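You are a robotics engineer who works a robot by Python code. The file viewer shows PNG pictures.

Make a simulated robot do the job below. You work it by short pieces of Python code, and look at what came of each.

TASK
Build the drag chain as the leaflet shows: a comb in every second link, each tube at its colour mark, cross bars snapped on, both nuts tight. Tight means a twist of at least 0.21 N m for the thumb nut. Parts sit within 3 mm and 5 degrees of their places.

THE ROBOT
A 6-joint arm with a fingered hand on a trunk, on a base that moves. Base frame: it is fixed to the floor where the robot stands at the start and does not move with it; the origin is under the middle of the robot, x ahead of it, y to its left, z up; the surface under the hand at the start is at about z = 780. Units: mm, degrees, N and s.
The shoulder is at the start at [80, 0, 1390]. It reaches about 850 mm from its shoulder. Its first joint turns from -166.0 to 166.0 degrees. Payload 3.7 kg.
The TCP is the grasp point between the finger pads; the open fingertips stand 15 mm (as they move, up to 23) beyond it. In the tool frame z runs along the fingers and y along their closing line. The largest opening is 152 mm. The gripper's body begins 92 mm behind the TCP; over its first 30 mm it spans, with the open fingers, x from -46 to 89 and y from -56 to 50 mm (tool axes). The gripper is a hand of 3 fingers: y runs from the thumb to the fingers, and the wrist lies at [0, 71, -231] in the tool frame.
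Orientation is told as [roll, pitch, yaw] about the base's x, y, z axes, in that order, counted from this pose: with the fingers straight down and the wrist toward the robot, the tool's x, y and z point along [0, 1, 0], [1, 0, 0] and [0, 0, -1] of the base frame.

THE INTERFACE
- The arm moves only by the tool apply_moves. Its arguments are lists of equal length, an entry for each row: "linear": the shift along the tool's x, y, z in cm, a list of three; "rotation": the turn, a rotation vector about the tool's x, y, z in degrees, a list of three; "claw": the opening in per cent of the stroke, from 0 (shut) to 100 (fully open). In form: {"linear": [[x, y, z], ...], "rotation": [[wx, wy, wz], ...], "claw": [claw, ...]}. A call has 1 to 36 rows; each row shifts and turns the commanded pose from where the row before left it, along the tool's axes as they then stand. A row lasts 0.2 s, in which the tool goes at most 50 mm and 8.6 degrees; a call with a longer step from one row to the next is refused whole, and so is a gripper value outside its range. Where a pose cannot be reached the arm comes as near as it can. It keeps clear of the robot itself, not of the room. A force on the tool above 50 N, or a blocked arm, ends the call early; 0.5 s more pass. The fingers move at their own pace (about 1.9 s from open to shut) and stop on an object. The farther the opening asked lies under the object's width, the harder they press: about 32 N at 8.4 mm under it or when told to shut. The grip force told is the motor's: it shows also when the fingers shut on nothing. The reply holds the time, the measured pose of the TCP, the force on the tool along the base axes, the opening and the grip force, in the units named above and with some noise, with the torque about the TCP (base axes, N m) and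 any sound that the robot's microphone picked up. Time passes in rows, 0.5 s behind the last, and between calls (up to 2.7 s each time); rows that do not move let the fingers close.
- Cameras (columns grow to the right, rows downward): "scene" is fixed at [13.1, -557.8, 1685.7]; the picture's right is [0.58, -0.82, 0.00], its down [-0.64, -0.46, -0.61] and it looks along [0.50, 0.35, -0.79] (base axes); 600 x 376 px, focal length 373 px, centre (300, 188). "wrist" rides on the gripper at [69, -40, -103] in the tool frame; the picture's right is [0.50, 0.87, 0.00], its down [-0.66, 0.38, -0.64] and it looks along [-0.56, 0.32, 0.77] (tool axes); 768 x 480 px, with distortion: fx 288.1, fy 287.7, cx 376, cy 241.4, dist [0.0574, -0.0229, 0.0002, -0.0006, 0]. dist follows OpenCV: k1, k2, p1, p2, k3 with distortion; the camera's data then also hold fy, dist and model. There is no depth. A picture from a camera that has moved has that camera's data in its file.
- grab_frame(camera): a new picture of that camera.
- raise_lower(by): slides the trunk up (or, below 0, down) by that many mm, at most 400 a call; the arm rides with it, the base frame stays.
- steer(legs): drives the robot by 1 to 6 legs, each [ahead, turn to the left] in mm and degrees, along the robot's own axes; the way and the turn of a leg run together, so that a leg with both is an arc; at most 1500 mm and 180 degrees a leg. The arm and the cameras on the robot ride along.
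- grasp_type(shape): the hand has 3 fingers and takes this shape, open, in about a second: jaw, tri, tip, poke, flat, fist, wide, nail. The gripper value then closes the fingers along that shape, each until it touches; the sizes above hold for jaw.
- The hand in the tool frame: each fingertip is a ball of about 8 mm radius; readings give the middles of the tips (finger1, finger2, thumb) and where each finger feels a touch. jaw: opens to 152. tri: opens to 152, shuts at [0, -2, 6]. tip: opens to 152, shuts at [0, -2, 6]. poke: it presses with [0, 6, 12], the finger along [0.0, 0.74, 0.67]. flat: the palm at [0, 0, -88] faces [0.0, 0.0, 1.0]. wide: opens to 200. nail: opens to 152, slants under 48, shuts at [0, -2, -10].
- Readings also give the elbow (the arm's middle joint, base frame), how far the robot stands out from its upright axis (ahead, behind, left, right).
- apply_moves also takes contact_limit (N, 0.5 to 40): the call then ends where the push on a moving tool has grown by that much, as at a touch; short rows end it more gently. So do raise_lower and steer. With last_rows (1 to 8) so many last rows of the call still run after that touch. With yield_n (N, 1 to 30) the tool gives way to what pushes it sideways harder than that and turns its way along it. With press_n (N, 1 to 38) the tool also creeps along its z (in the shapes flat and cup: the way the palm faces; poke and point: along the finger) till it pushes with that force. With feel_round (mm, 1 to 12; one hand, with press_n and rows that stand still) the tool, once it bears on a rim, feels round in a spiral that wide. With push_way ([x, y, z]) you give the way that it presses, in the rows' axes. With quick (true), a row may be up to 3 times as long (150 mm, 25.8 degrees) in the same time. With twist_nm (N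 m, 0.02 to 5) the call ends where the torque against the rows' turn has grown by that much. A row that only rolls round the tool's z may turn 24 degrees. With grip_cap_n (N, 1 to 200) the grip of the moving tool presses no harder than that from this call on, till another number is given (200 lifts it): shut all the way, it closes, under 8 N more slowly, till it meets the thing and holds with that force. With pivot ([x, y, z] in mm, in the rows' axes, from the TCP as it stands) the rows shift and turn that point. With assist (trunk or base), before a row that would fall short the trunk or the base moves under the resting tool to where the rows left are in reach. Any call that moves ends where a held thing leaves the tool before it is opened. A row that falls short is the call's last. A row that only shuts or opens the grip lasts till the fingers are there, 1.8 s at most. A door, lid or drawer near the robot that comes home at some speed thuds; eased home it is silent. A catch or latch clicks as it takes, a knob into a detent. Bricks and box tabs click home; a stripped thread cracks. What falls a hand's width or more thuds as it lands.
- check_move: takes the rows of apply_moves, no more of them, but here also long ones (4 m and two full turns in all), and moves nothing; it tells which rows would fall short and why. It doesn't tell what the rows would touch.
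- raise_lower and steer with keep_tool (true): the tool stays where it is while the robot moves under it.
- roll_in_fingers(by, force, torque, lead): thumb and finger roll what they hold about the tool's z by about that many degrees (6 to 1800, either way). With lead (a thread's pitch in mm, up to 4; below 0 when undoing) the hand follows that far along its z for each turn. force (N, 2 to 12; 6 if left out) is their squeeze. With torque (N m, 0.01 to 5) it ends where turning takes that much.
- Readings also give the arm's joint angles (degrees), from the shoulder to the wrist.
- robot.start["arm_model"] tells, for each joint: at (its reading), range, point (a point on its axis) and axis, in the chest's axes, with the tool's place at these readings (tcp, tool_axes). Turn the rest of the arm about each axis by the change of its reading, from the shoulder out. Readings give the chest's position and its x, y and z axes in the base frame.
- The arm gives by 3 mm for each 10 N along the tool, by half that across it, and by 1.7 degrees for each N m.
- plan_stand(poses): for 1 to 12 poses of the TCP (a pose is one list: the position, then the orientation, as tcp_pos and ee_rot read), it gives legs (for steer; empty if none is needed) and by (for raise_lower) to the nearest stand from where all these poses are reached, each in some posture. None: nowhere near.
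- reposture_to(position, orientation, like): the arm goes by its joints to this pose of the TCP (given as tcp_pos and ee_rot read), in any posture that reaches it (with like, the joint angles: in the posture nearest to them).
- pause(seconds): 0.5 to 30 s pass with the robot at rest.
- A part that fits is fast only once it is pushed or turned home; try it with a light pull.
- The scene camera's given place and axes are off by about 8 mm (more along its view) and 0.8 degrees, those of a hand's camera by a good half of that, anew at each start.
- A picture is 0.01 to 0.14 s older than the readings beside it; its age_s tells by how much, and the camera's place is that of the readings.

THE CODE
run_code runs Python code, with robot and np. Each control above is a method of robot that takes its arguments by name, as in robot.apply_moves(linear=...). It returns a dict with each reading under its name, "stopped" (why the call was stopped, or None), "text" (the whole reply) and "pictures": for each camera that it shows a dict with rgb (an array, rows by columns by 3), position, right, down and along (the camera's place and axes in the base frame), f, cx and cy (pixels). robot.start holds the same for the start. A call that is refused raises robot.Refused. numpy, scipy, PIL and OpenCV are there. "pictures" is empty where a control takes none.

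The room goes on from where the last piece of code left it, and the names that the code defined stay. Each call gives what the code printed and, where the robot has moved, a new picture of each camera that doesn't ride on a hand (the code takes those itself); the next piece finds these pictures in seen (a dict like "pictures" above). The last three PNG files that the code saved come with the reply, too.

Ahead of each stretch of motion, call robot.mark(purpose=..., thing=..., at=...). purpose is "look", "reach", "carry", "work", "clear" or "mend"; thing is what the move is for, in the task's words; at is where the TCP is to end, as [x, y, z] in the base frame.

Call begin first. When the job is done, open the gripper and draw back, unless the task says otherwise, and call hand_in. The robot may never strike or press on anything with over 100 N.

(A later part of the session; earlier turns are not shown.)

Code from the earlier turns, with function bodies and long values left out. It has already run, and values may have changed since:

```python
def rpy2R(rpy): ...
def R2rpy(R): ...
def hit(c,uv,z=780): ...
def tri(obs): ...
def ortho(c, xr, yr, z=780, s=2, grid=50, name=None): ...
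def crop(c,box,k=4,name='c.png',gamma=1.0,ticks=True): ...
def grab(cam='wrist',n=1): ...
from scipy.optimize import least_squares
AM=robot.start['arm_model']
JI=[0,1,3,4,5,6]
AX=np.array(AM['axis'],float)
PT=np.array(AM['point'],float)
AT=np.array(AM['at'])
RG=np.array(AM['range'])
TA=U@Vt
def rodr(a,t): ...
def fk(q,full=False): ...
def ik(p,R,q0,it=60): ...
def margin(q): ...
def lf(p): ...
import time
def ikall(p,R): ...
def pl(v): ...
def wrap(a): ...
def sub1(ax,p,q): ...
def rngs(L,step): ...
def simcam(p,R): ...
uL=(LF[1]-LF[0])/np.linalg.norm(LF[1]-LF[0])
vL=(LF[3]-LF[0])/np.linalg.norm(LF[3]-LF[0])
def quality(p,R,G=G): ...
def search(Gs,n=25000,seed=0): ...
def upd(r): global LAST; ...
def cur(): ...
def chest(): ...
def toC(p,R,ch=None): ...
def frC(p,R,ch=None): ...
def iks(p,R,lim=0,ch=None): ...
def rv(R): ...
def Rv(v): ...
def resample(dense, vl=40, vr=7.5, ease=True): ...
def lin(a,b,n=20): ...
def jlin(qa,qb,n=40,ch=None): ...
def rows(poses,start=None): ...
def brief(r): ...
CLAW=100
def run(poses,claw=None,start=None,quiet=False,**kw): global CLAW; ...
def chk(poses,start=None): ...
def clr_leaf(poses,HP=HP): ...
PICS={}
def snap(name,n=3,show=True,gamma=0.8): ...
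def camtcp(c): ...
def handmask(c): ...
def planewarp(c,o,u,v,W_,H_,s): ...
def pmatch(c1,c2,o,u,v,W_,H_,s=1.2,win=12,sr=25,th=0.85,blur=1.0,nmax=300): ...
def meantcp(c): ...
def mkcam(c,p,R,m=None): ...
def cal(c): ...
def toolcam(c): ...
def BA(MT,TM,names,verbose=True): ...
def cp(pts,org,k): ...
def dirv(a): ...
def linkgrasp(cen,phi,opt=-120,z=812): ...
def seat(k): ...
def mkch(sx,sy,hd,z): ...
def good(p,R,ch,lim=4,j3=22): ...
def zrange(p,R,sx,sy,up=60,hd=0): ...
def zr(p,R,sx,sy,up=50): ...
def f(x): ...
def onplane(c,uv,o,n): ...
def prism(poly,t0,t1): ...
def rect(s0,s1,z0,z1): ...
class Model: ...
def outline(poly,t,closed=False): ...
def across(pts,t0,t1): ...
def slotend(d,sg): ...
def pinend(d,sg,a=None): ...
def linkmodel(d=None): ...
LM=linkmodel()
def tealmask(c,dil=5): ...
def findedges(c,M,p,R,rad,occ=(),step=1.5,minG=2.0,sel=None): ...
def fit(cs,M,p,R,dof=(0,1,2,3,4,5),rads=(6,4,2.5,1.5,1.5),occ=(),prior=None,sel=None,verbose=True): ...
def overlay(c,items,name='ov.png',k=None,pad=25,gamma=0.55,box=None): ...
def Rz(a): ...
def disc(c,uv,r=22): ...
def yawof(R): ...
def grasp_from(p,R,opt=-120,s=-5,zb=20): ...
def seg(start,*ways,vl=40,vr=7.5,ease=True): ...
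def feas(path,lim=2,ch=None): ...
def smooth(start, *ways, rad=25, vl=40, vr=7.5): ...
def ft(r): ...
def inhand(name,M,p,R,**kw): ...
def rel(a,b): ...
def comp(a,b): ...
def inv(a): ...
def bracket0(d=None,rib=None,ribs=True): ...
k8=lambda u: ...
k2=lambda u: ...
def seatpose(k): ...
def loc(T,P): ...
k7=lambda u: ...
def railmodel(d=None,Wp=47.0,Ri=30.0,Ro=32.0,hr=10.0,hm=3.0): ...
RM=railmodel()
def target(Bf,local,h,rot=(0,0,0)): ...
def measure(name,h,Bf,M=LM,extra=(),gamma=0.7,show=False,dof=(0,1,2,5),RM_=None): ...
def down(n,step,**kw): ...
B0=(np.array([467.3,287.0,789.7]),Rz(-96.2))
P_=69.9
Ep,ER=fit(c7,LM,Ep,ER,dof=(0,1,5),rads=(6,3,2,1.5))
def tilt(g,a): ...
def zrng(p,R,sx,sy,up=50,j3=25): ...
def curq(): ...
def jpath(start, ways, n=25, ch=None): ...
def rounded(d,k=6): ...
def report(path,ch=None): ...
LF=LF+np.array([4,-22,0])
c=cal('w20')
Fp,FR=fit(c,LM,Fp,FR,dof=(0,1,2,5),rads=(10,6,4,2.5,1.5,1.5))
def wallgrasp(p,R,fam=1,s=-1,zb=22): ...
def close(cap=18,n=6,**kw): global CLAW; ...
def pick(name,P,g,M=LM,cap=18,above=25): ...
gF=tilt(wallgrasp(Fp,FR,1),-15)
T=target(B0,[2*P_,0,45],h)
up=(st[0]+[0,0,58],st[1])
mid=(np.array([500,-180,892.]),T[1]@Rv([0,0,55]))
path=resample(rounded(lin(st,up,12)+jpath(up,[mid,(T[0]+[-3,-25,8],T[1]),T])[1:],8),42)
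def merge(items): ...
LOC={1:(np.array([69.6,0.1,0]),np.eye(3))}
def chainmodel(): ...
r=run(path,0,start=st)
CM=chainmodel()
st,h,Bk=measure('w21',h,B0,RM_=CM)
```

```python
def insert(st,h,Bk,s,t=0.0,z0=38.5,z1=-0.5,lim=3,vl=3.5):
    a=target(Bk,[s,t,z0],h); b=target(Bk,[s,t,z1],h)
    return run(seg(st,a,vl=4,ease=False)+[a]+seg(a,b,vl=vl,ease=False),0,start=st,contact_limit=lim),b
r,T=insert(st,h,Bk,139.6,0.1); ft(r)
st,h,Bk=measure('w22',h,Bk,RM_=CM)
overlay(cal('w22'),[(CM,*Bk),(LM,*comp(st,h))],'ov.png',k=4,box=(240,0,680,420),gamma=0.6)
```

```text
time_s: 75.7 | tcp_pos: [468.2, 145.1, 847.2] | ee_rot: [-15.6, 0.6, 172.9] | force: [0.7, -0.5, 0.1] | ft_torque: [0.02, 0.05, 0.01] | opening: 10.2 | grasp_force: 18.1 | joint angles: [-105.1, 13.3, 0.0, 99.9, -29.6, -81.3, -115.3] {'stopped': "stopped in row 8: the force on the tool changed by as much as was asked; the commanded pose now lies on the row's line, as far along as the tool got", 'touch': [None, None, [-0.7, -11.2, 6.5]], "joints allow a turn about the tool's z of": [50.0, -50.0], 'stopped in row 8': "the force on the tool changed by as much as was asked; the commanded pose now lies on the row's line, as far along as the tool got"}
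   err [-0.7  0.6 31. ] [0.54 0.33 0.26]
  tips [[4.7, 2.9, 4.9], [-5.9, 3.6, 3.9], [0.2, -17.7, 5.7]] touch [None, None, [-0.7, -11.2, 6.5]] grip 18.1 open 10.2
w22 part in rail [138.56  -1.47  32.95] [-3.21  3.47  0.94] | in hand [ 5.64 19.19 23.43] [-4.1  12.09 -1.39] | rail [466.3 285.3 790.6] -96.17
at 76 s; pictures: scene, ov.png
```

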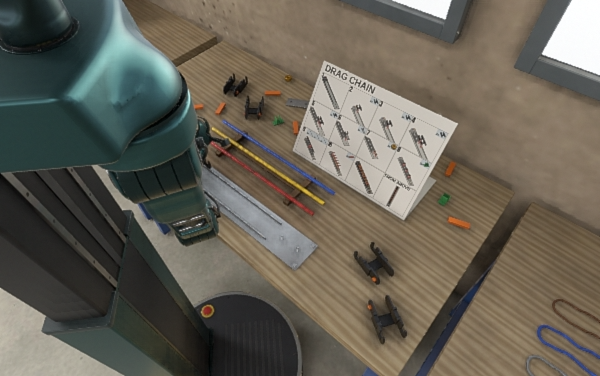

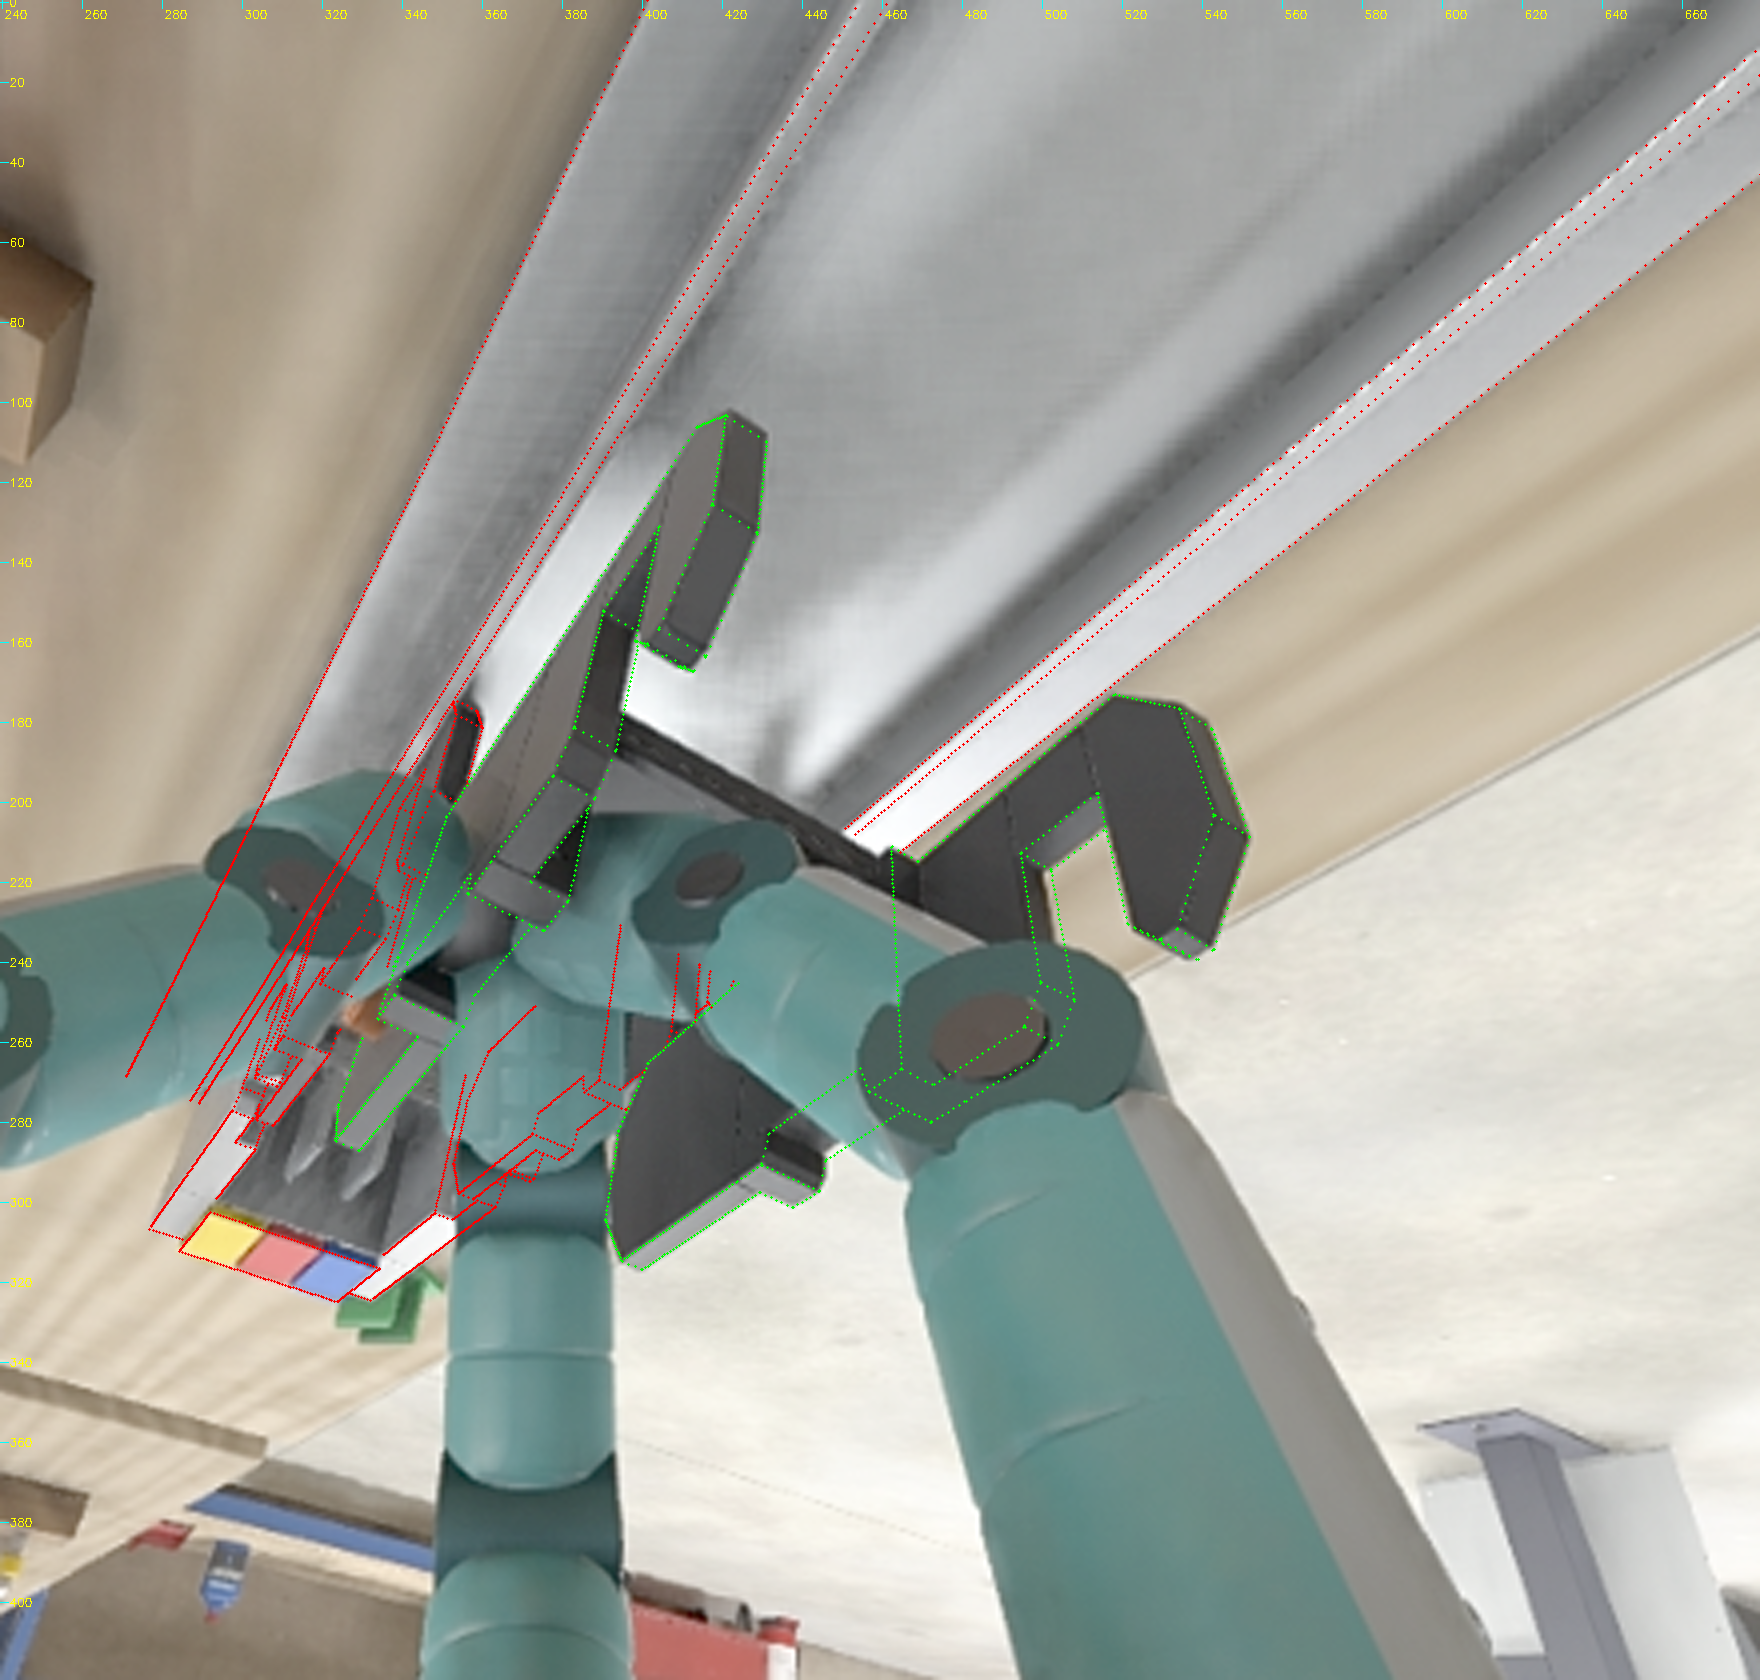

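```python
robot.mark(purpose='mend',thing='link 2',at=T[0].tolist())
a=target(Bk,[139.6,0.1,39],h)
r=run(seg(st,(st[0]+[0,0,5],st[1]),a,vl=5,vr=2.5,ease=False),0,start=st)
st,h,Bk=measure('w23',h,Bk,RM_=CM)
```

```text
time_s: 76.8 | tcp_pos: [469.0, 146.2, 854.3] | ee_rot: [-11.7, 4.2, 172.0] | force: [-0.8, -0.3, -0.6] | ft_torque: [0.0, -0.03, 0.02] | opening: 10.2 | grasp_force: 18.0 | joint angles: [-108.2, 15.0, 0.0, 98.6, -35.7, -84.3, -115.0] {'touch': [[2.4, 0.0, 5.5], None, [-0.4, -10.7, 6.1]], "joints allow a turn about the tool's z of": [50.0, -50.0]}
   err [ 0.2  1.6 -0.6] [-0.49 -0.21 -0.05]
w23 part in rail [139.37   1.06  38.  ] [ 2.09 -1.59 -0.52] | in hand [ 6.07 18.51 24.11] [-2.24 13.21 -1.07] | rail [465.9 285.8 790.1] -96.25
at 77 s; pictures: scene
```

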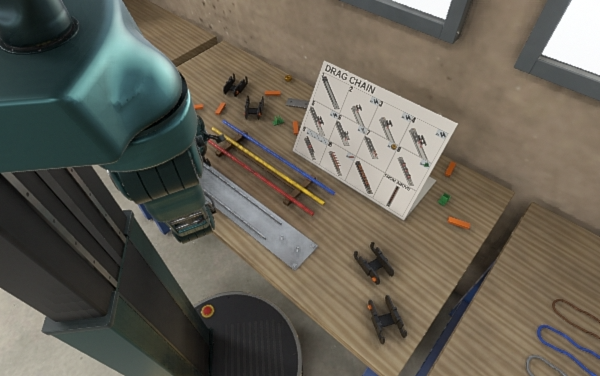

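```python
def pinerr(st,h,Bk,t=0.0):
    a=rel(Bk,comp(st,h)); pts=np.array([[-42,0,0],[-15,0,0]])@a[1].T+a[0]
    return pts[:,1]-t,a
def align(tag,st,h,Bk,s,t=0.0,z0=38.0,M=LM,CM_=None,tries=2,tol=0.33):
    for i in range(tries+1):
        e,a=pinerr(st,h,Bk,t); print('   lateral err',e.round(2))
        if np.abs(e).max()<tol and abs(a[0][0]-s)<0.9 and np.abs(rv(a[1])).max()<0.8: return True,st,h,Bk
        if i==tries: break
        run(seg(st,target(Bk,[s,t,z0],h),vl=6,vr=2.5,ease=False),0,start=st,quiet=True)
        st,h,Bk=measure(f'{tag}_{i}',h,Bk,M=M,RM_=CM_)
    return False,st,h,Bk
def lower(st,h,Bk,dz_end=-0.5,lim=3,vl=3.5,s=None,t=0.0):
    e,a=pinerr(st,h,Bk,t); ds=0 if s is None else s-a[0][0]
    b=(st[0]+Bk[1]@np.array([ds,-e.mean()*0.7,dz_end-a[0][2]]),st[1])
    return run(seg(st,b,vl=vl,ease=False),0,start=st,contact_limit=lim),b
ok,st,h,Bk=align('w24',st,h,Bk,139.6,0.1,CM_=CM)
if ok:
    robot.mark(purpose='work',thing='link 2',at=T[0].tolist())
    r,T=lower(st,h,Bk,s=139.6,t=0.1); st,h,Bk=measure('w25',h,Bk,RM_=CM)
    overlay(cal('w25'),[(CM,*Bk),(LM,*comp(st,h))],'ov.png',k=4,box=(240,0,680,420),gamma=0.6)
```

```text
lateral err [1.37 1.11]
w24_0 part in rail [140.77   1.16  37.95] [ 0.44  0.02 -0.08] | in hand [ 6.13 18.37 24.26] [-1.75 13.25 -0.9 ] | rail [466.3 285.5 790.9] -96.29
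   lateral err [1.12 1.08]
w24_1 part in rail [138.25  -1.18  37.4 ] [-0.03 -0.04 -0.08] | in hand [ 6.14 18.39 24.3 ] [-1.78 13.26 -0.95] | rail [466.5 284.7 789.9] -96.13
   lateral err [-1.22 -1.26]
at 78 s; pictures: scene
```

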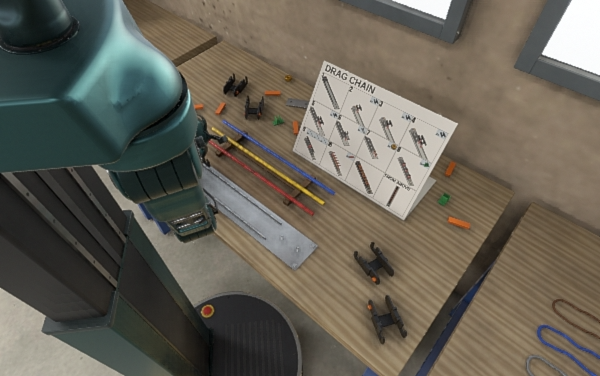

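```python
def soft(a,b,n=6):
    f=np.sin(np.linspace(0,np.pi/2,n+1)[1:])**2
    return [(a[0]+(b[0]-a[0])*x,a[1]@Rv(rv(a[1].T@b[1])*x)) for x in f]
e,a=pinerr(st,h,Bk,0.1)
b=(st[0]+Bk[1]@np.array([139.6-a[0][0],-e.mean(),0]),st[1])
r=run(soft(st,b,6),0,start=st)
st,h,Bk=measure('w26',h,Bk,RM_=CM); print(pinerr(st,h,Bk,0.1)[0])
```

```text
time_s: 80.2 | tcp_pos: [470.0, 144.8, 853.6] | ee_rot: [-13.2, 1.7, 172.7] | force: [0.0, -0.1, -1.2] | ft_torque: [0.01, -0.01, 0.0] | opening: 10.4 | grasp_force: 17.7 | joint angles: [-106.2, 14.5, 0.0, 99.4, -31.7, -83.5, -116.0] {'touch': [[3.0, -0.4, 4.8], None, [0.2, -11.7, 6.8]], "joints allow a turn about the tool's z of": [50.0, -50.0]}
   err [0.8 0.8 0.7] [-0.05 -0.07  0.06]
w26 part in rail [139.62   0.14  36.86] [ 0.01 -0.06  0.04] | in hand [ 6.2  18.37 24.25] [-1.81 13.32 -0.99] | rail [466.6 285.1 790.4] -96.23
[0.01077741 0.0307038 ]
at 80 s; pictures: scene
```

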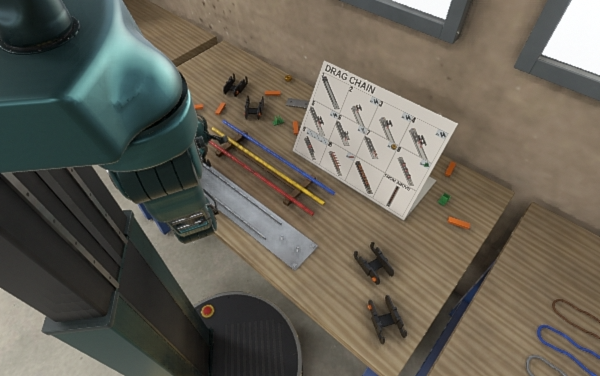

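```python
robot.mark(purpose='work',thing='link 2',at=target(Bk,[139.6,0,0],h)[0].tolist())
r,T=lower(st,h,Bk,t=0.1); st,h,Bk=measure('w27',h,Bk,RM_=CM)
overlay(cal('w27'),[(CM,*Bk),(LM,*comp(st,h))],'ov.png',k=4,box=(240,0,680,420),gamma=0.6)
```

```text
time_s: 82.9 | tcp_pos: [469.0, 144.6, 816.1] | ee_rot: [-13.3, 1.7, 172.7] | force: [0.4, 2.3, 0.8] | ft_torque: [-0.01, -0.01, -0.01] | opening: 10.1 | grasp_force: 18.3 | joint angles: [-106.2, 13.1, 0.0, 93.4, -32.4, -77.1, -112.1] {'touch': [None, None, [0.5, -11.5, 6.2]], "joints allow a turn about the tool's z of": [70.0, -50.0]}
   err [-0.1  0.1  0.6] [ 0.02 -0.02  0.08]
w27 part in rail [140.1    0.45   1.23] [-0.05  0.12  0.08] | in hand [ 6.12 18.2  24.07] [-1.88 13.2  -0.97] | rail [466.6 285.2 789.2] -96.27
at 83 s; pictures: scene, ov.png
```

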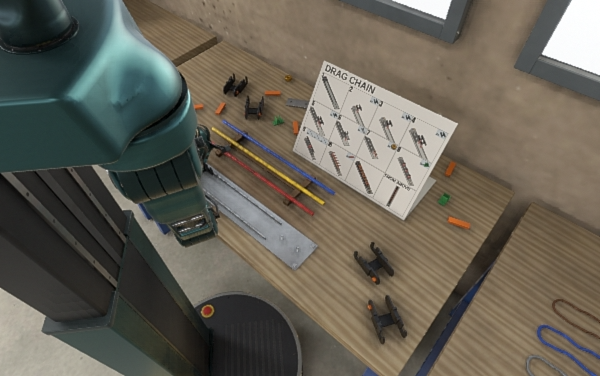

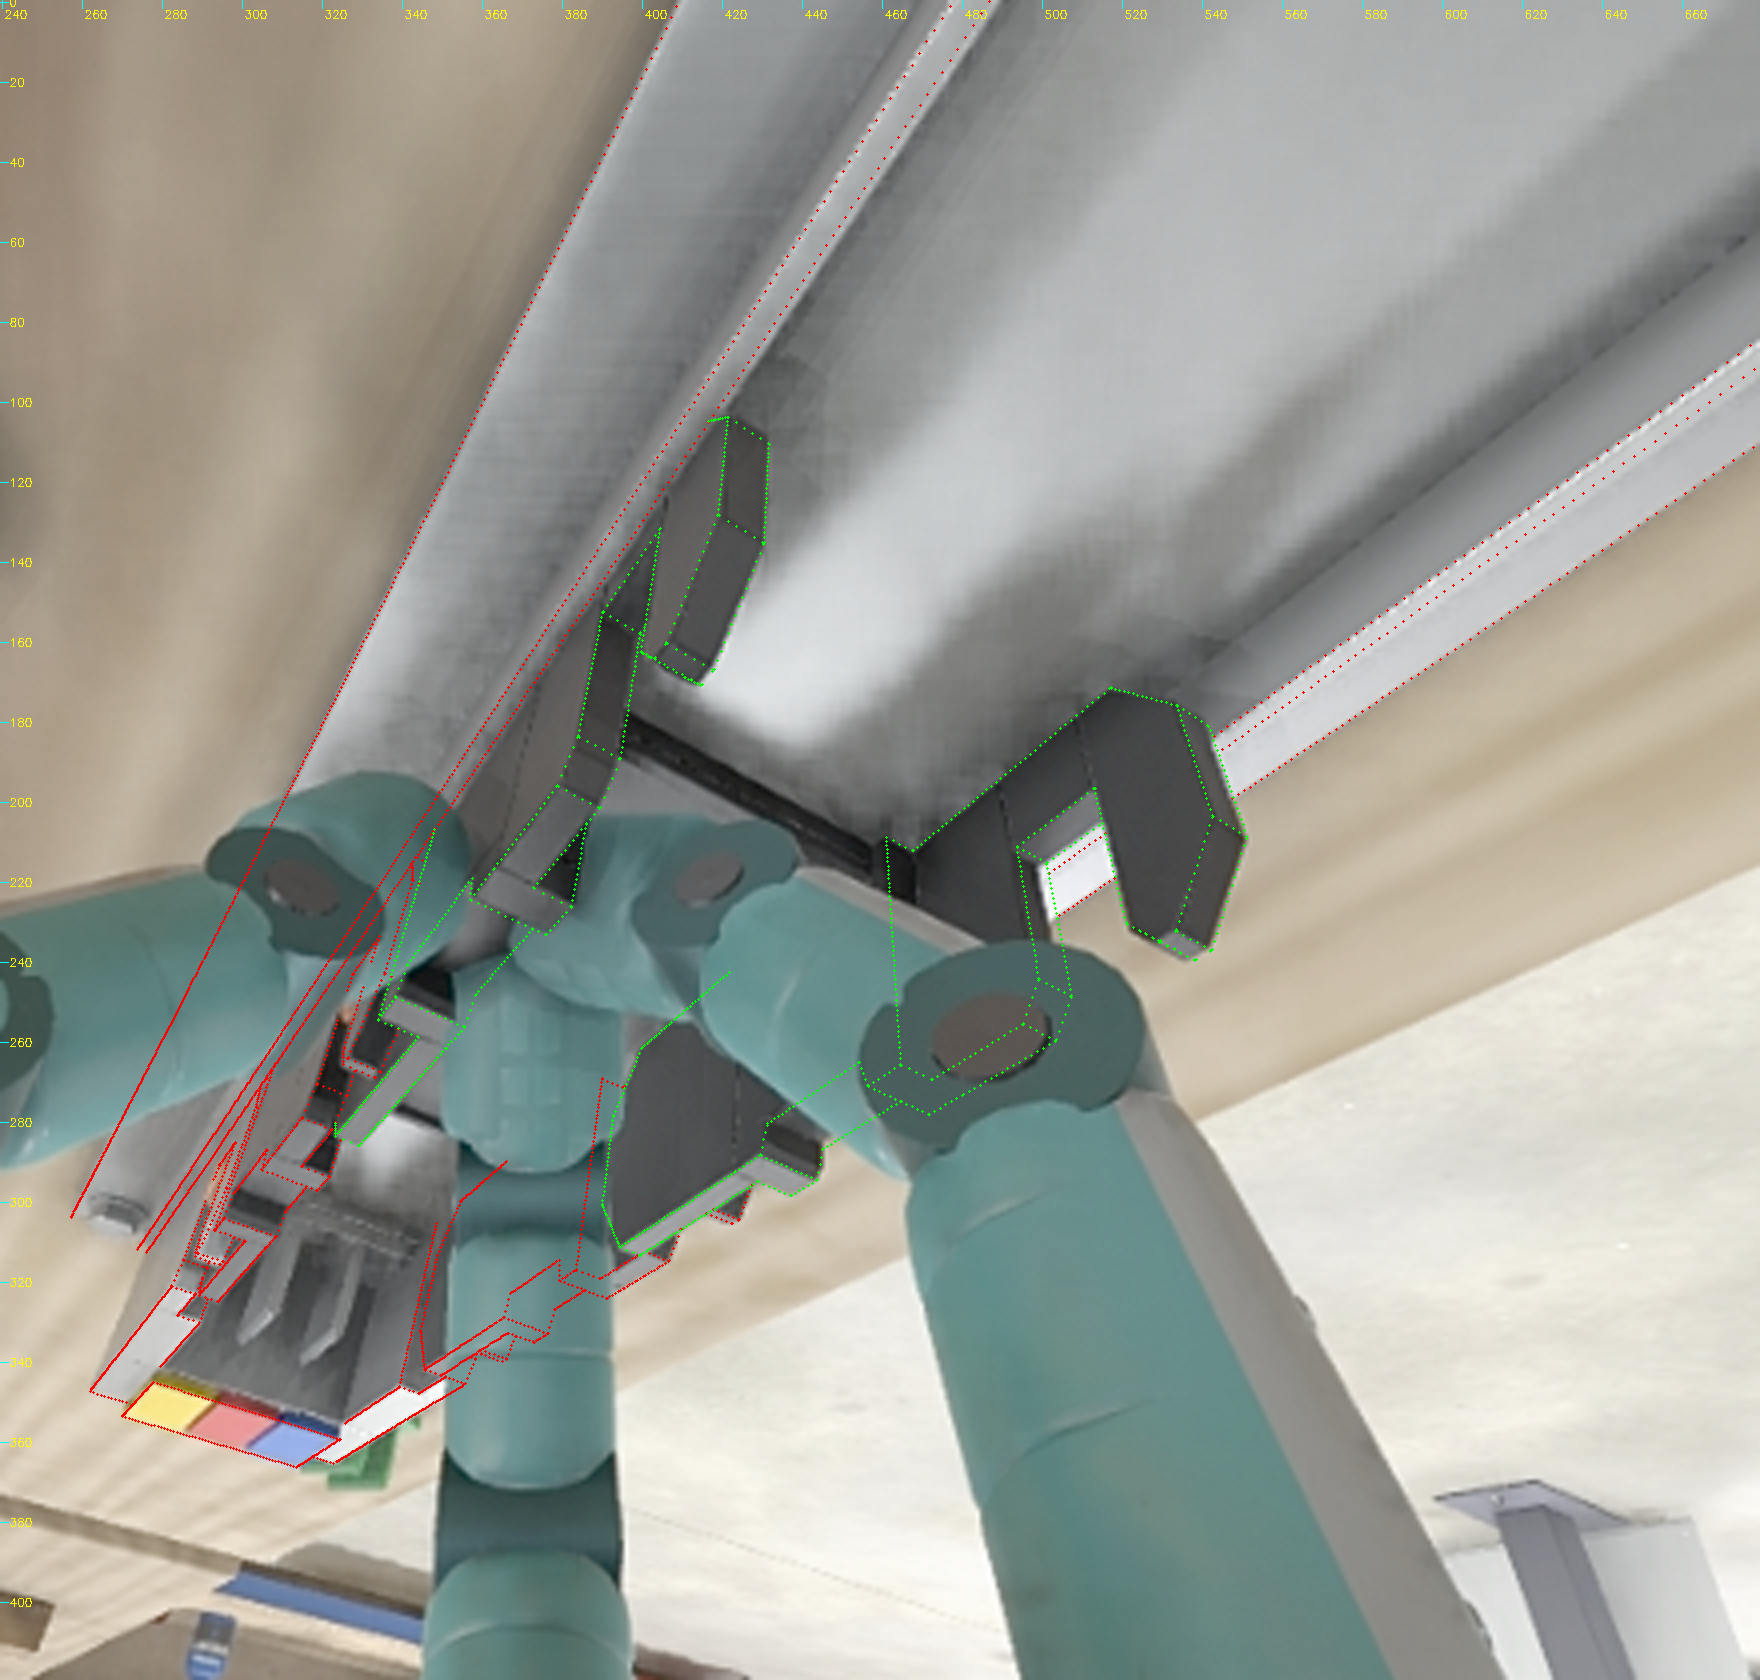

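```python
def release(dz=-2.0,claw=28,thing=''):
    p,R=cur(); r=run([(p+[0,0,dz/2],R),(p+[0,0,dz],R)],0,start=(p,R),quiet=True); print('force at release',r['force'])
    robot.mark(purpose='clear',thing=thing,at=(p+[0,0,50]).tolist())
    return run([cur()],claw,quiet=True)
release(thing='link 2')
for a in (5,8,11): print(a,zrng(*tilt(wallgrasp(Ep,ER,-1),a),181,-213),zrng(*tilt(wallgrasp(*seatpose(3),-1),a),181,-213,up=45))
r=upd(robot.raise_lower(by=125)); r=upd(robot.pause(seconds=0.5)); brief(r); print(r['chest position'])
c=snap('w28',4,gamma=0.7); c=cal('w28')
Lk=fit(c,LM,*seatpose(2),rads=(4,2.5,1.5,1.5),occ=[(CM,*B0)])
Bf=fit(c,CM,*B0,dof=(0,1,2,5),rads=(4,2.5,1.5,1.5),occ=[(LM,*Lk)]); a=rel(Bf,Lk); print(a[0].round(2),rv(a[1]).round(2))
```

```text
force at release [0.2, 0.6, 2.3]
5 R1180-1480 R1450-1480
8 R1180-1480 R1440-1480
11 R1180-1420 R1440-1480
time_s: 87.7 | tcp_pos: [468.2, 145.1, 939.2] | ee_rot: [-13.3, 1.7, 172.6] | force: [-0.4, 0.3, 0.3] | ft_torque: [-0.01, 0.05, -0.02] | opening: 43.1 | grasp_force: 0.1 | joint angles: [-106.1, 13.0, 0.0, 92.8, -32.5, -76.6, -111.7] {'mean force': [-0.1, 0.4, -0.25]}
[129.5, -150.0, 1448.5]
fit n [611] of [617] rms 0.28 p [451.46 146.83 791.97] rpy [ -0.01  -0.44 -96.27] sd [0.23 0.17 0.38 0.23 0.32 0.1 ]
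fit n [1285] of [1293] rms 0.24 p [466.07 285.97 791.56] rpy [  0.     0.   -96.39] sd [0.23 0.08 0.21 0.03]
[139.89   0.95   0.41] [-0.01 -0.44  0.11]
at 88 s; pictures: scene, w28.png
```

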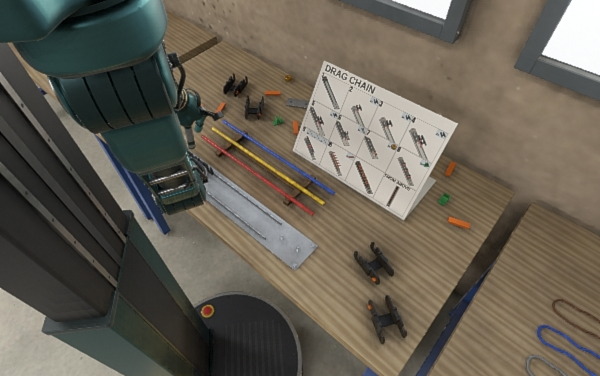

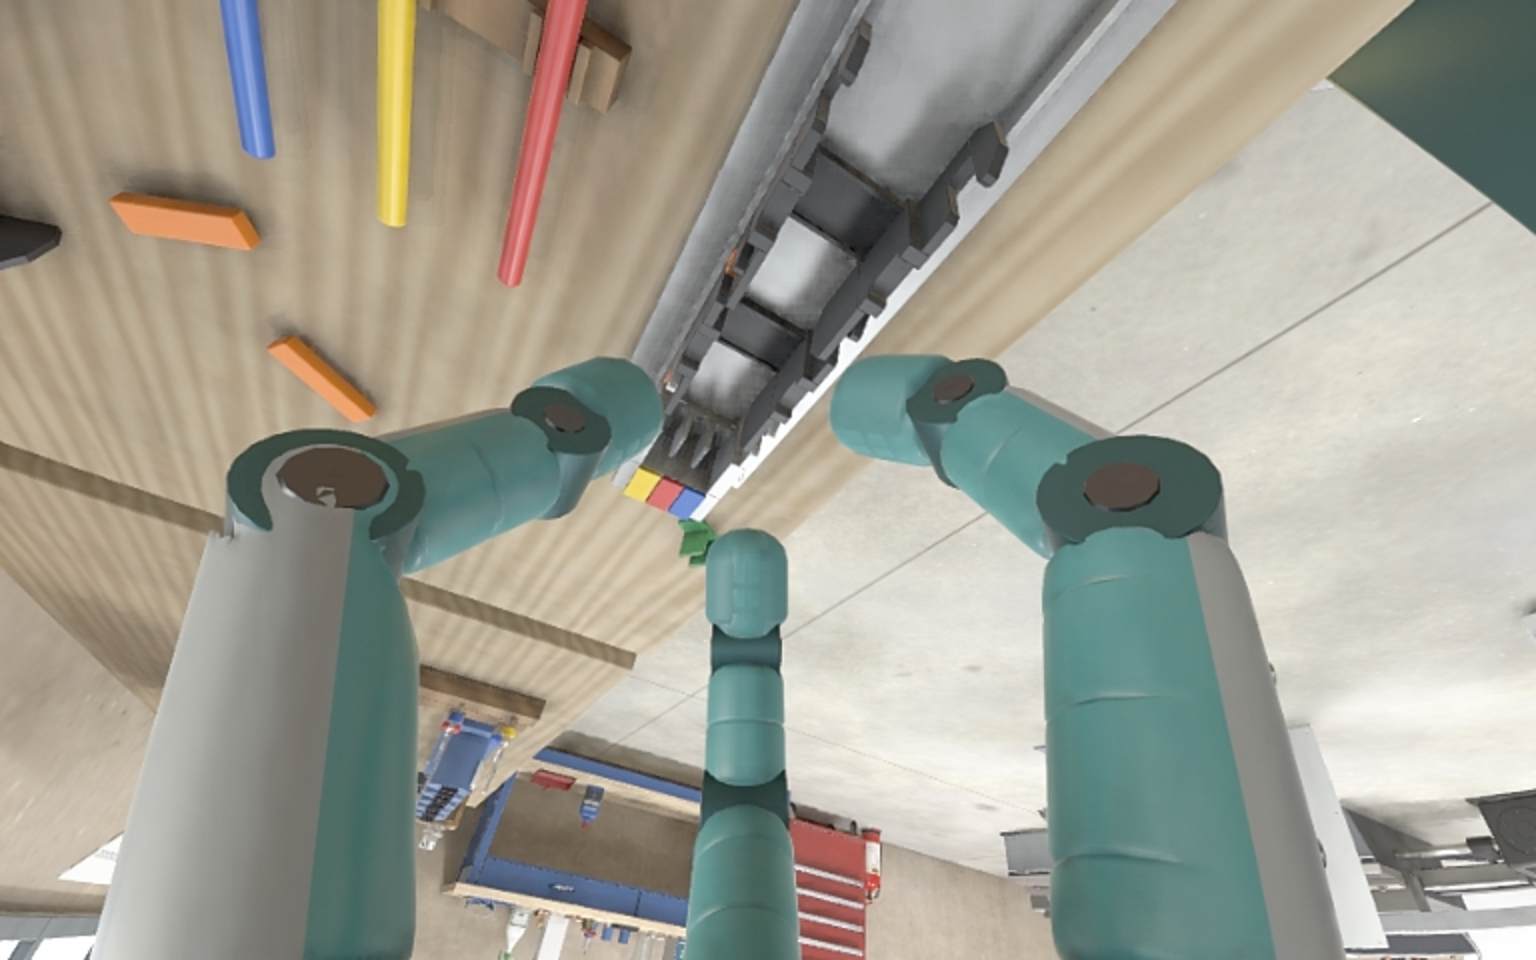

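```python
LOC[2]=(np.array([139.9,0.6,0]),np.eye(3))
from scipy.interpolate import CubicSpline
def jspline(qs,n=120,ch=None):
    qs=np.array(qs,float); t=np.r_[0,np.cumsum(np.abs(np.diff(qs,axis=0)).max(1))]
    cs=CubicSpline(t,qs,bc_type='natural'); return [frC(*fk(q),ch) for q in cs(np.linspace(0,t[-1],n))]
gE=tilt(wallgrasp(Ep,ER,-1),8); H=(gE[0]+[0,0,48],gE[1]); qe=iks(*H)[0]; q0=curq(); print(q0.round(),qe.round())
def qmid(j0,j1,j3,j4,j5,j6): return np.array([j0,j1,0,j3,j4,j5,j6],float)
ways=[q0,qmid(-88,12,78,-30,-100,-60),qmid(-68,10,72,0,-108,0),qmid(-42,3,84,34,-100,75),qe]
st=meantcp(PICS['w28']); dense=jspline(ways); dense[0]=st
path=resample(dense,42,8.0); report(path)
for p_,R_ in path[::3]: print(p_.round(),R2rpy(R_).round())
chk(path,st)
```

```text
[-106.   13.    0.   93.  -33.  -77. -112.] [-12.   6.   0.  87.   1. -52. 166.]
rows 49 q min [-105.    2.    0.   72.  -33. -108. -109.] max [-12.  13.   0.  92.  34. -52. 166.] leaf/z (101, 771) tcp z [933, 921, 910, 900, 890, 881, 872, 864, 856, 849, 842, 836, 830, 825, 820, 816, 813, 810, 808, 806, 806, 806, 806, 807, 809, 811, 813, 816, 818, 821, 824, 826, 828, 829, 831, 832, 833, 834, 835, 836, 837, 839, 841, 843, 846, 849, 854, 860, 863]
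[471. 137. 933.] [-13.   0. 169.]
[485.  86. 900.] [-11.  -6. 146.]
[495.  35. 872.] [ -9.  -8. 122.]
[501. -12. 849.] [-7. -9. 98.]
[503. -48. 830.] [ -6. -11.  74.]
[503. -76. 816.] [ -4. -13.  50.]
[500. -97. 808.] [ -1. -14.  25.]
[ 495. -118.  806.] [  2. -13.   1.]
[ 487. -138.  809.] [  4.  -9. -23.]
[ 479. -159.  816.] [  3.  -6. -46.]
[ 473. -185.  824.] [ -1.  -4. -69.]
[ 470. -218.  829.] [ -5.  -5. -93.]
[ 471. -256.  833.] [  -7.   -9. -116.]
[ 475. -300.  836.] [  -5.  -13. -140.]
[ 482. -352.  841.] [   0.  -13. -164.]
[ 490. -412.  849.] [  6.  -8. 172.]
[ 496. -471.  863.] [  8.  -0. 154.]
check: every row is in reach
fingertips at the last pose, as now bent (base frame): [[471.0, -488.0, 861.0], [493.0, -443.0, 854.0], [523.0, -485.0, 857.0]]
at 88 s; pictures: scene
```

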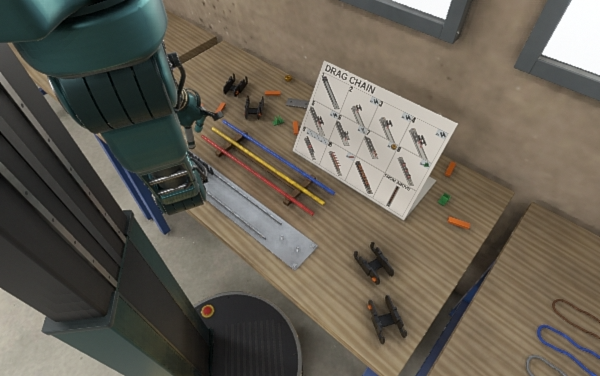

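```python
def vrodr(a,t):
    K=np.array([[0,-a[2],a[1]],[a[2],0,-a[0]],[-a[1],a[0],0]]);return np.eye(3)+np.sin(t)[:,None,None]*K+(1-np.cos(t))[:,None,None]*(K@K)
def vfk(Q,ch):
    n=len(Q);R=np.tile(np.eye(3),(n,1,1));t=np.zeros((n,3))
    for i in JI:
        if i==3: el=R@PT[3]+t
        Ri=vrodr(AX[i],np.radians(Q[:,i]-AT[i])); t=t+(R@(PT[i]-Ri@PT[i])[...,None])[...,0]; R=R@Ri
    p=R@np.array(AM['tcp'])+t
    return p@ch[1].T+ch[0],ch[1]@R@TA,el@ch[1].T+ch[0]
HS=np.array([[28,16,6,12],[-28,16,6,12],[0,-32,6,12],[52,30,-48,16],[-52,30,-48,16],[0,-60,-48,16],[75,-43,-105,32],[0,0,-120,55],[0,30,-170,55],[0,71,-231,60]],float)
def leafdist(P):
    d=P-LF[0]; a=np.clip(d@uL,0,423); b=np.clip(d@vL,0,306)
    d1=np.linalg.norm(d-a[...,None]*uL-b[...,None]*vL,axis=-1)
    return d1
WALLN=np.array([np.cos(np.radians(-5.3)),np.sin(np.radians(-5.3)),0]); WALLD=WALLN@np.array([1020,0,0])
def optpath(qa,qb,zmin=845,held=None,N=26,ch=None,via=None,lmin=35,vl=42,vr=8):
    ch=ch or chest(); pts=HS if held is None else np.vstack([HS,np.c_[held,np.zeros(len(held))]])
    Q0=np.linspace(qa,qb,N); ends=vfk(Q0[[0,-1]],ch)
    def low(p,R): return ((p[:,None]+np.einsum('nij,kj->nki',R,pts[:,:3]))[...,2]-pts[:,3])
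    ze=low(ends[0],ends[1]).min(1); u=np.linspace(0,1,N)
    zl=np.minimum(np.minimum(zmin,ze[0]+u*N*12),ze[1]+(1-u)*N*12)
    lo=RG[:,0]+np.array([5,5,0,24,5,5,4]); hi=RG[:,1]-np.array([5,5,0,12,5,5,4]); hi[5]=-18
    lo=np.minimum(lo,np.minimum(qa,qb)); hi=np.maximum(hi,np.maximum(qa,qb))
    def full(x):
        Q=Q0.copy(); Q[1:-1][:,JI]=x.reshape(-1,6); return Q
    def f(x):
        Q=full(x); p,R,el=vfk(Q,ch); P=p[:,None]+np.einsum('nij,kj->nki',R,pts[:,:3])
        dR=np.einsum('nji,njk->nik',R[:-1],R[1:]); w=np.degrees(np.stack([dR[:,2,1]-dR[:,1,2],dR[:,0,2]-dR[:,2,0],dR[:,1,0]-dR[:,0,1]],1)/2)
        return np.r_[np.diff(p,axis=0).ravel()/30,w.ravel()/8,np.diff(Q[:,JI],axis=0).ravel()/12,np.diff(p,2,axis=0).ravel()/12,np.diff(Q[:,JI],2,axis=0).ravel()/4,
            np.maximum(0,zl[:,None]-P[...,2]+pts[:,3]).ravel()/1.5,np.maximum(0,lmin-leafdist(P)+pts[:,3])[1:-1].ravel()/4,np.maximum(0,P@WALLN+pts[:,3]+20-WALLD)[1:-1].ravel()/4,
            np.maximum(0,lo-Q).ravel(),np.maximum(0,Q-hi).ravel()]
    s=least_squares(f,Q0[1:-1][:,JI].ravel(),max_nfev=40); Q=full(s.x)
    Qd=CubicSpline(u,Q)(np.linspace(0,1,150)); p,R,el=vfk(Qd,ch); P=p[:,None]+np.einsum('nij,kj->nki',R,pts[:,:3])
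    print('low z',low(p,R).min(1)[::10].round().astype(int).tolist(),'leaf',(leafdist(P)-pts[:,3]).min().round(),'wall',(WALLD-P@WALLN-pts[:,3]).min().round(),'elbow z',el[:,2].min().round(),'q',Qd.min(0)[JI].round(),Qd.max(0)[JI].round())
    return list(zip(p,R))
def nearq(P,q=None,ch=None):
    q=curq() if q is None else q; s=[a for a in iks(*P,-1,ch) if a[5]<0] or iks(*P,-1,ch)
    return min(s,key=lambda a:np.abs(a-q).max())
def transfer(st,goal,pre=(),post=(),vl=42,vr=8,**kw):
    a=pre[-1] if pre else st; b=post[0] if post else goal
    d=optpath(nearq(a),nearq(b),**kw); d[0]=a; d[-1]=b
    head=[st]; x=st
    for w in pre: head+=lin(x,w,max(2,int(np.linalg.norm(w[0]-x[0])/4)))[1:]; x=w
    tail=[]; x=b
    for w in (list(post[1:])+[goal] if post else []): tail+=lin(x,w,max(2,int(np.linalg.norm(w[0]-x[0])/4)))[1:]; x=w
    d=head+d[1:]+tail
    if pre or post: d=rounded(d,4)
    path=resample(d,vl,vr)
    if len(path)>3:   # softer end
        a,b=path[-2],path[-1]; path=path[:-1]+[(a[0]+(b[0]-a[0])*f,a[1]@Rv(rv(a[1].T@b[1])*f)) for f in (0.75,1)]
    print('rows',len(path),'feasible',feas(path,0) is not None); return path
t0=time.time(); path=transfer(st,H,zmin=850); print(time.time()-t0)
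for p_,R_ in path[::4]: print(p_.round(),R2rpy(R_).round())
chk(path,st)
```

```text
low z [914, 900, 892, 888, 875, 864, 864, 859, 859, 864, 870, 871, 870, 862, 853] leaf 137.0 wall 366.0 elbow z 1106.0 q [-106.  -20.   87.  -33.  -77. -112.] [-12.  13. 106.   1. -52. 166.]
rows 48 feasible True
2.395385503768921
[471. 138. 937.] [-15.   1. 169.]
[492.  87. 924.] [-30.  -8. 144.]
[508.  30. 917.] [-41. -22. 120.]
[521. -30. 915.] [-46. -39.  96.]
[529. -92. 914.] [-42. -56.  66.]
[ 534. -154.  914.] [-16. -68.  17.]
[ 536. -213.  912.] [ 27. -66. -50.]
[ 535. -269.  909.] [ 44. -51. -92.]
[ 531. -320.  905.] [  45.  -35. -120.]
[ 524. -368.  898.] [  39.  -20. -145.]
[ 515. -414.  889.] [  28.   -8. -169.]
[ 502. -456.  873.] [ 14.  -1. 164.]
check: every row is in reach
fingertips at the last pose, as now bent (base frame): [[471.0, -489.0, 861.0], [493.0, -443.0, 854.0], [523.0, -485.0, 858.0]]
at 88 s; pictures: scene
```

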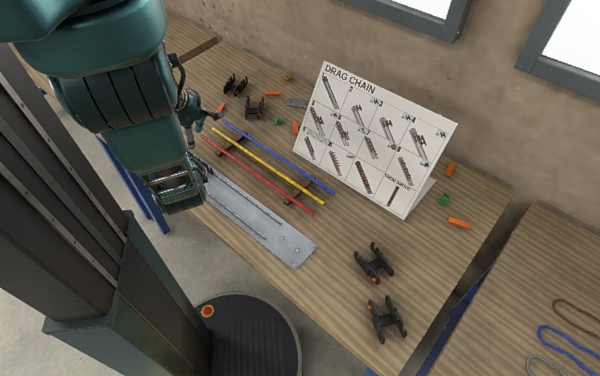

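```python
import inspect
def optpath(qa,qb,zmin=845,held=None,N=26,ch=None,lmin=35,wt=1.0):
    ch=ch or chest(); pts=HS if held is None else np.vstack([HS,np.c_[held,np.zeros(len(held))]])
    Q0=np.linspace(qa,qb,N); ends=vfk(Q0[[0,-1]],ch)
    def low(p,R): return ((p[:,None]+np.einsum('nij,kj->nki',R,pts[:,:3]))[...,2]-pts[:,3])
    ze=low(ends[0],ends[1]).min(1); u=np.linspace(0,1,N)
    zl=np.minimum(np.minimum(zmin,ze[0]+u*N*12),ze[1]+(1-u)*N*12)
    lo=RG[:,0]+np.array([5,5,0,26,5,5,4]); hi=RG[:,1]-np.array([5,5,0,12,5,5,4]); hi[5]=-18
    lo=np.minimum(lo,np.minimum(qa,qb)); hi=np.maximum(hi,np.maximum(qa,qb))
    def full(x):
        Q=Q0.copy(); Q[1:-1][:,JI]=x.reshape(-1,6); return Q
    def f(x):
        Q=full(x); p,R,el=vfk(Q,ch); P=p[:,None]+np.einsum('nij,kj->nki',R,pts[:,:3])
        dR=np.einsum('nji,njk->nik',R[:-1],R[1:]); w=np.degrees(np.stack([dR[:,2,1]-dR[:,1,2],dR[:,0,2]-dR[:,2,0],dR[:,1,0]-dR[:,0,1]],1)/2)
        tl=np.degrees(np.arccos(np.clip(-R[:,2,2],-1,1)))
        return np.r_[np.diff(p,axis=0).ravel()/30,w.ravel()/8,np.diff(Q[:,JI],axis=0).ravel()/12,np.diff(p,2,axis=0).ravel()/12,np.diff(Q[:,JI],2,axis=0).ravel()/4,wt*np.maximum(0,tl-15)/25,
            np.maximum(0,zl[:,None]-P[...,2]+pts[:,3]).ravel()/1.5,np.maximum(0,lmin-leafdist(P)+pts[:,3])[1:-1].ravel()/4,np.maximum(0,P@WALLN+pts[:,3]+20-WALLD)[1:-1].ravel()/4,
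            np.maximum(0,lo-Q).ravel(),np.maximum(0,Q-hi).ravel()]
    s=least_squares(f,Q0[1:-1][:,JI].ravel(),max_nfev=40); Q=full(s.x)
    Qd=CubicSpline(u,Q)(np.linspace(0,1,150)); p,R,el=vfk(Qd,ch); P=p[:,None]+np.einsum('nij,kj->nki',R,pts[:,:3])
    print('low z',low(p,R).min(1)[::10].round().astype(int).tolist(),'leaf',(leafdist(P)-pts[:,3]).min().round(),'wall',(WALLD-P@WALLN-pts[:,3]).min().round(),'elbow z',el[:,2].min().round(),'tilt',np.degrees(np.arccos(-R[:,2,2].max())).round(),'q',Qd.min(0)[JI].round(),Qd.max(0)[JI].round())
    return list(zip(p,R))
def go(path,claw=None,start=None,**kw):
    L,Wr=rows(path,start)
    if len(L)<=36: t=robot.check_move(linear=L,rotation=Wr,claw=[CLAW]*len(L))['text']
    else:
        ps=path[1::2]+([path[-1]] if len(path)%2 else []); L,Wr=rows(ps,start); t=robot.check_move(linear=L,rotation=Wr,claw=[CLAW]*len(L))['text']
    if 'every row is in reach' not in t: print(t); raise Exception('not in reach')
    r=run(path,claw,start=start,**kw)
    if r['stopped'] or any('out of reach' in k for k in r): print(r['text']); raise Exception('move cut short')
    return r
path=transfer(st,H,zmin=852)
robot.mark(purpose='reach',thing='link 3',at=gE[0].tolist())
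r=go(path,30,st)
c=snap('w29',4,gamma=0.7); c=cal('w29')
Ep,ER=fit(c,LM,Ep,ER,dof=(0,1,2,5),rads=(10,6,4,2.5,1.5,1.5)); overlay(c,[(LM,Ep,ER)],'ov.png')
```

```text
low z [914, 901, 887, 873, 862, 855, 852, 852, 852, 853, 856, 859, 861, 861, 856] leaf 134.0 wall 352.0 elbow z 1107.0 tilt 31.0 q [-106.   -1.   87.  -33. -110. -112.] [-12.  13. 102.  20. -52. 166.]
rows 49 feasible True
time_s: 98.2 | tcp_pos: [496.3, -470.4, 864.0] | ee_rot: [7.9, 0.0, 153.9] | force: [1.1, 0.5, -0.1] | ft_torque: [0.02, 0.0, 0.02] | opening: 44.5 | grasp_force: 0.1 | joint angles: [-12.1, 5.8, 0.0, 87.2, 1.5, -52.5, 165.5] {"joints allow a turn about the tool's z of": [0.0, -340.0]}
   err [0.4 0.4 0.9] [ 0.09 -0.04 -0.08]
fit n [524] of [539] rms 0.24 p [ 480.19 -459.43  787.47] rpy [ 0.    0.   63.88] sd [0.09 0.09 0.25 0.08]
at 98 s; pictures: scene, w29.png, ov.png
```

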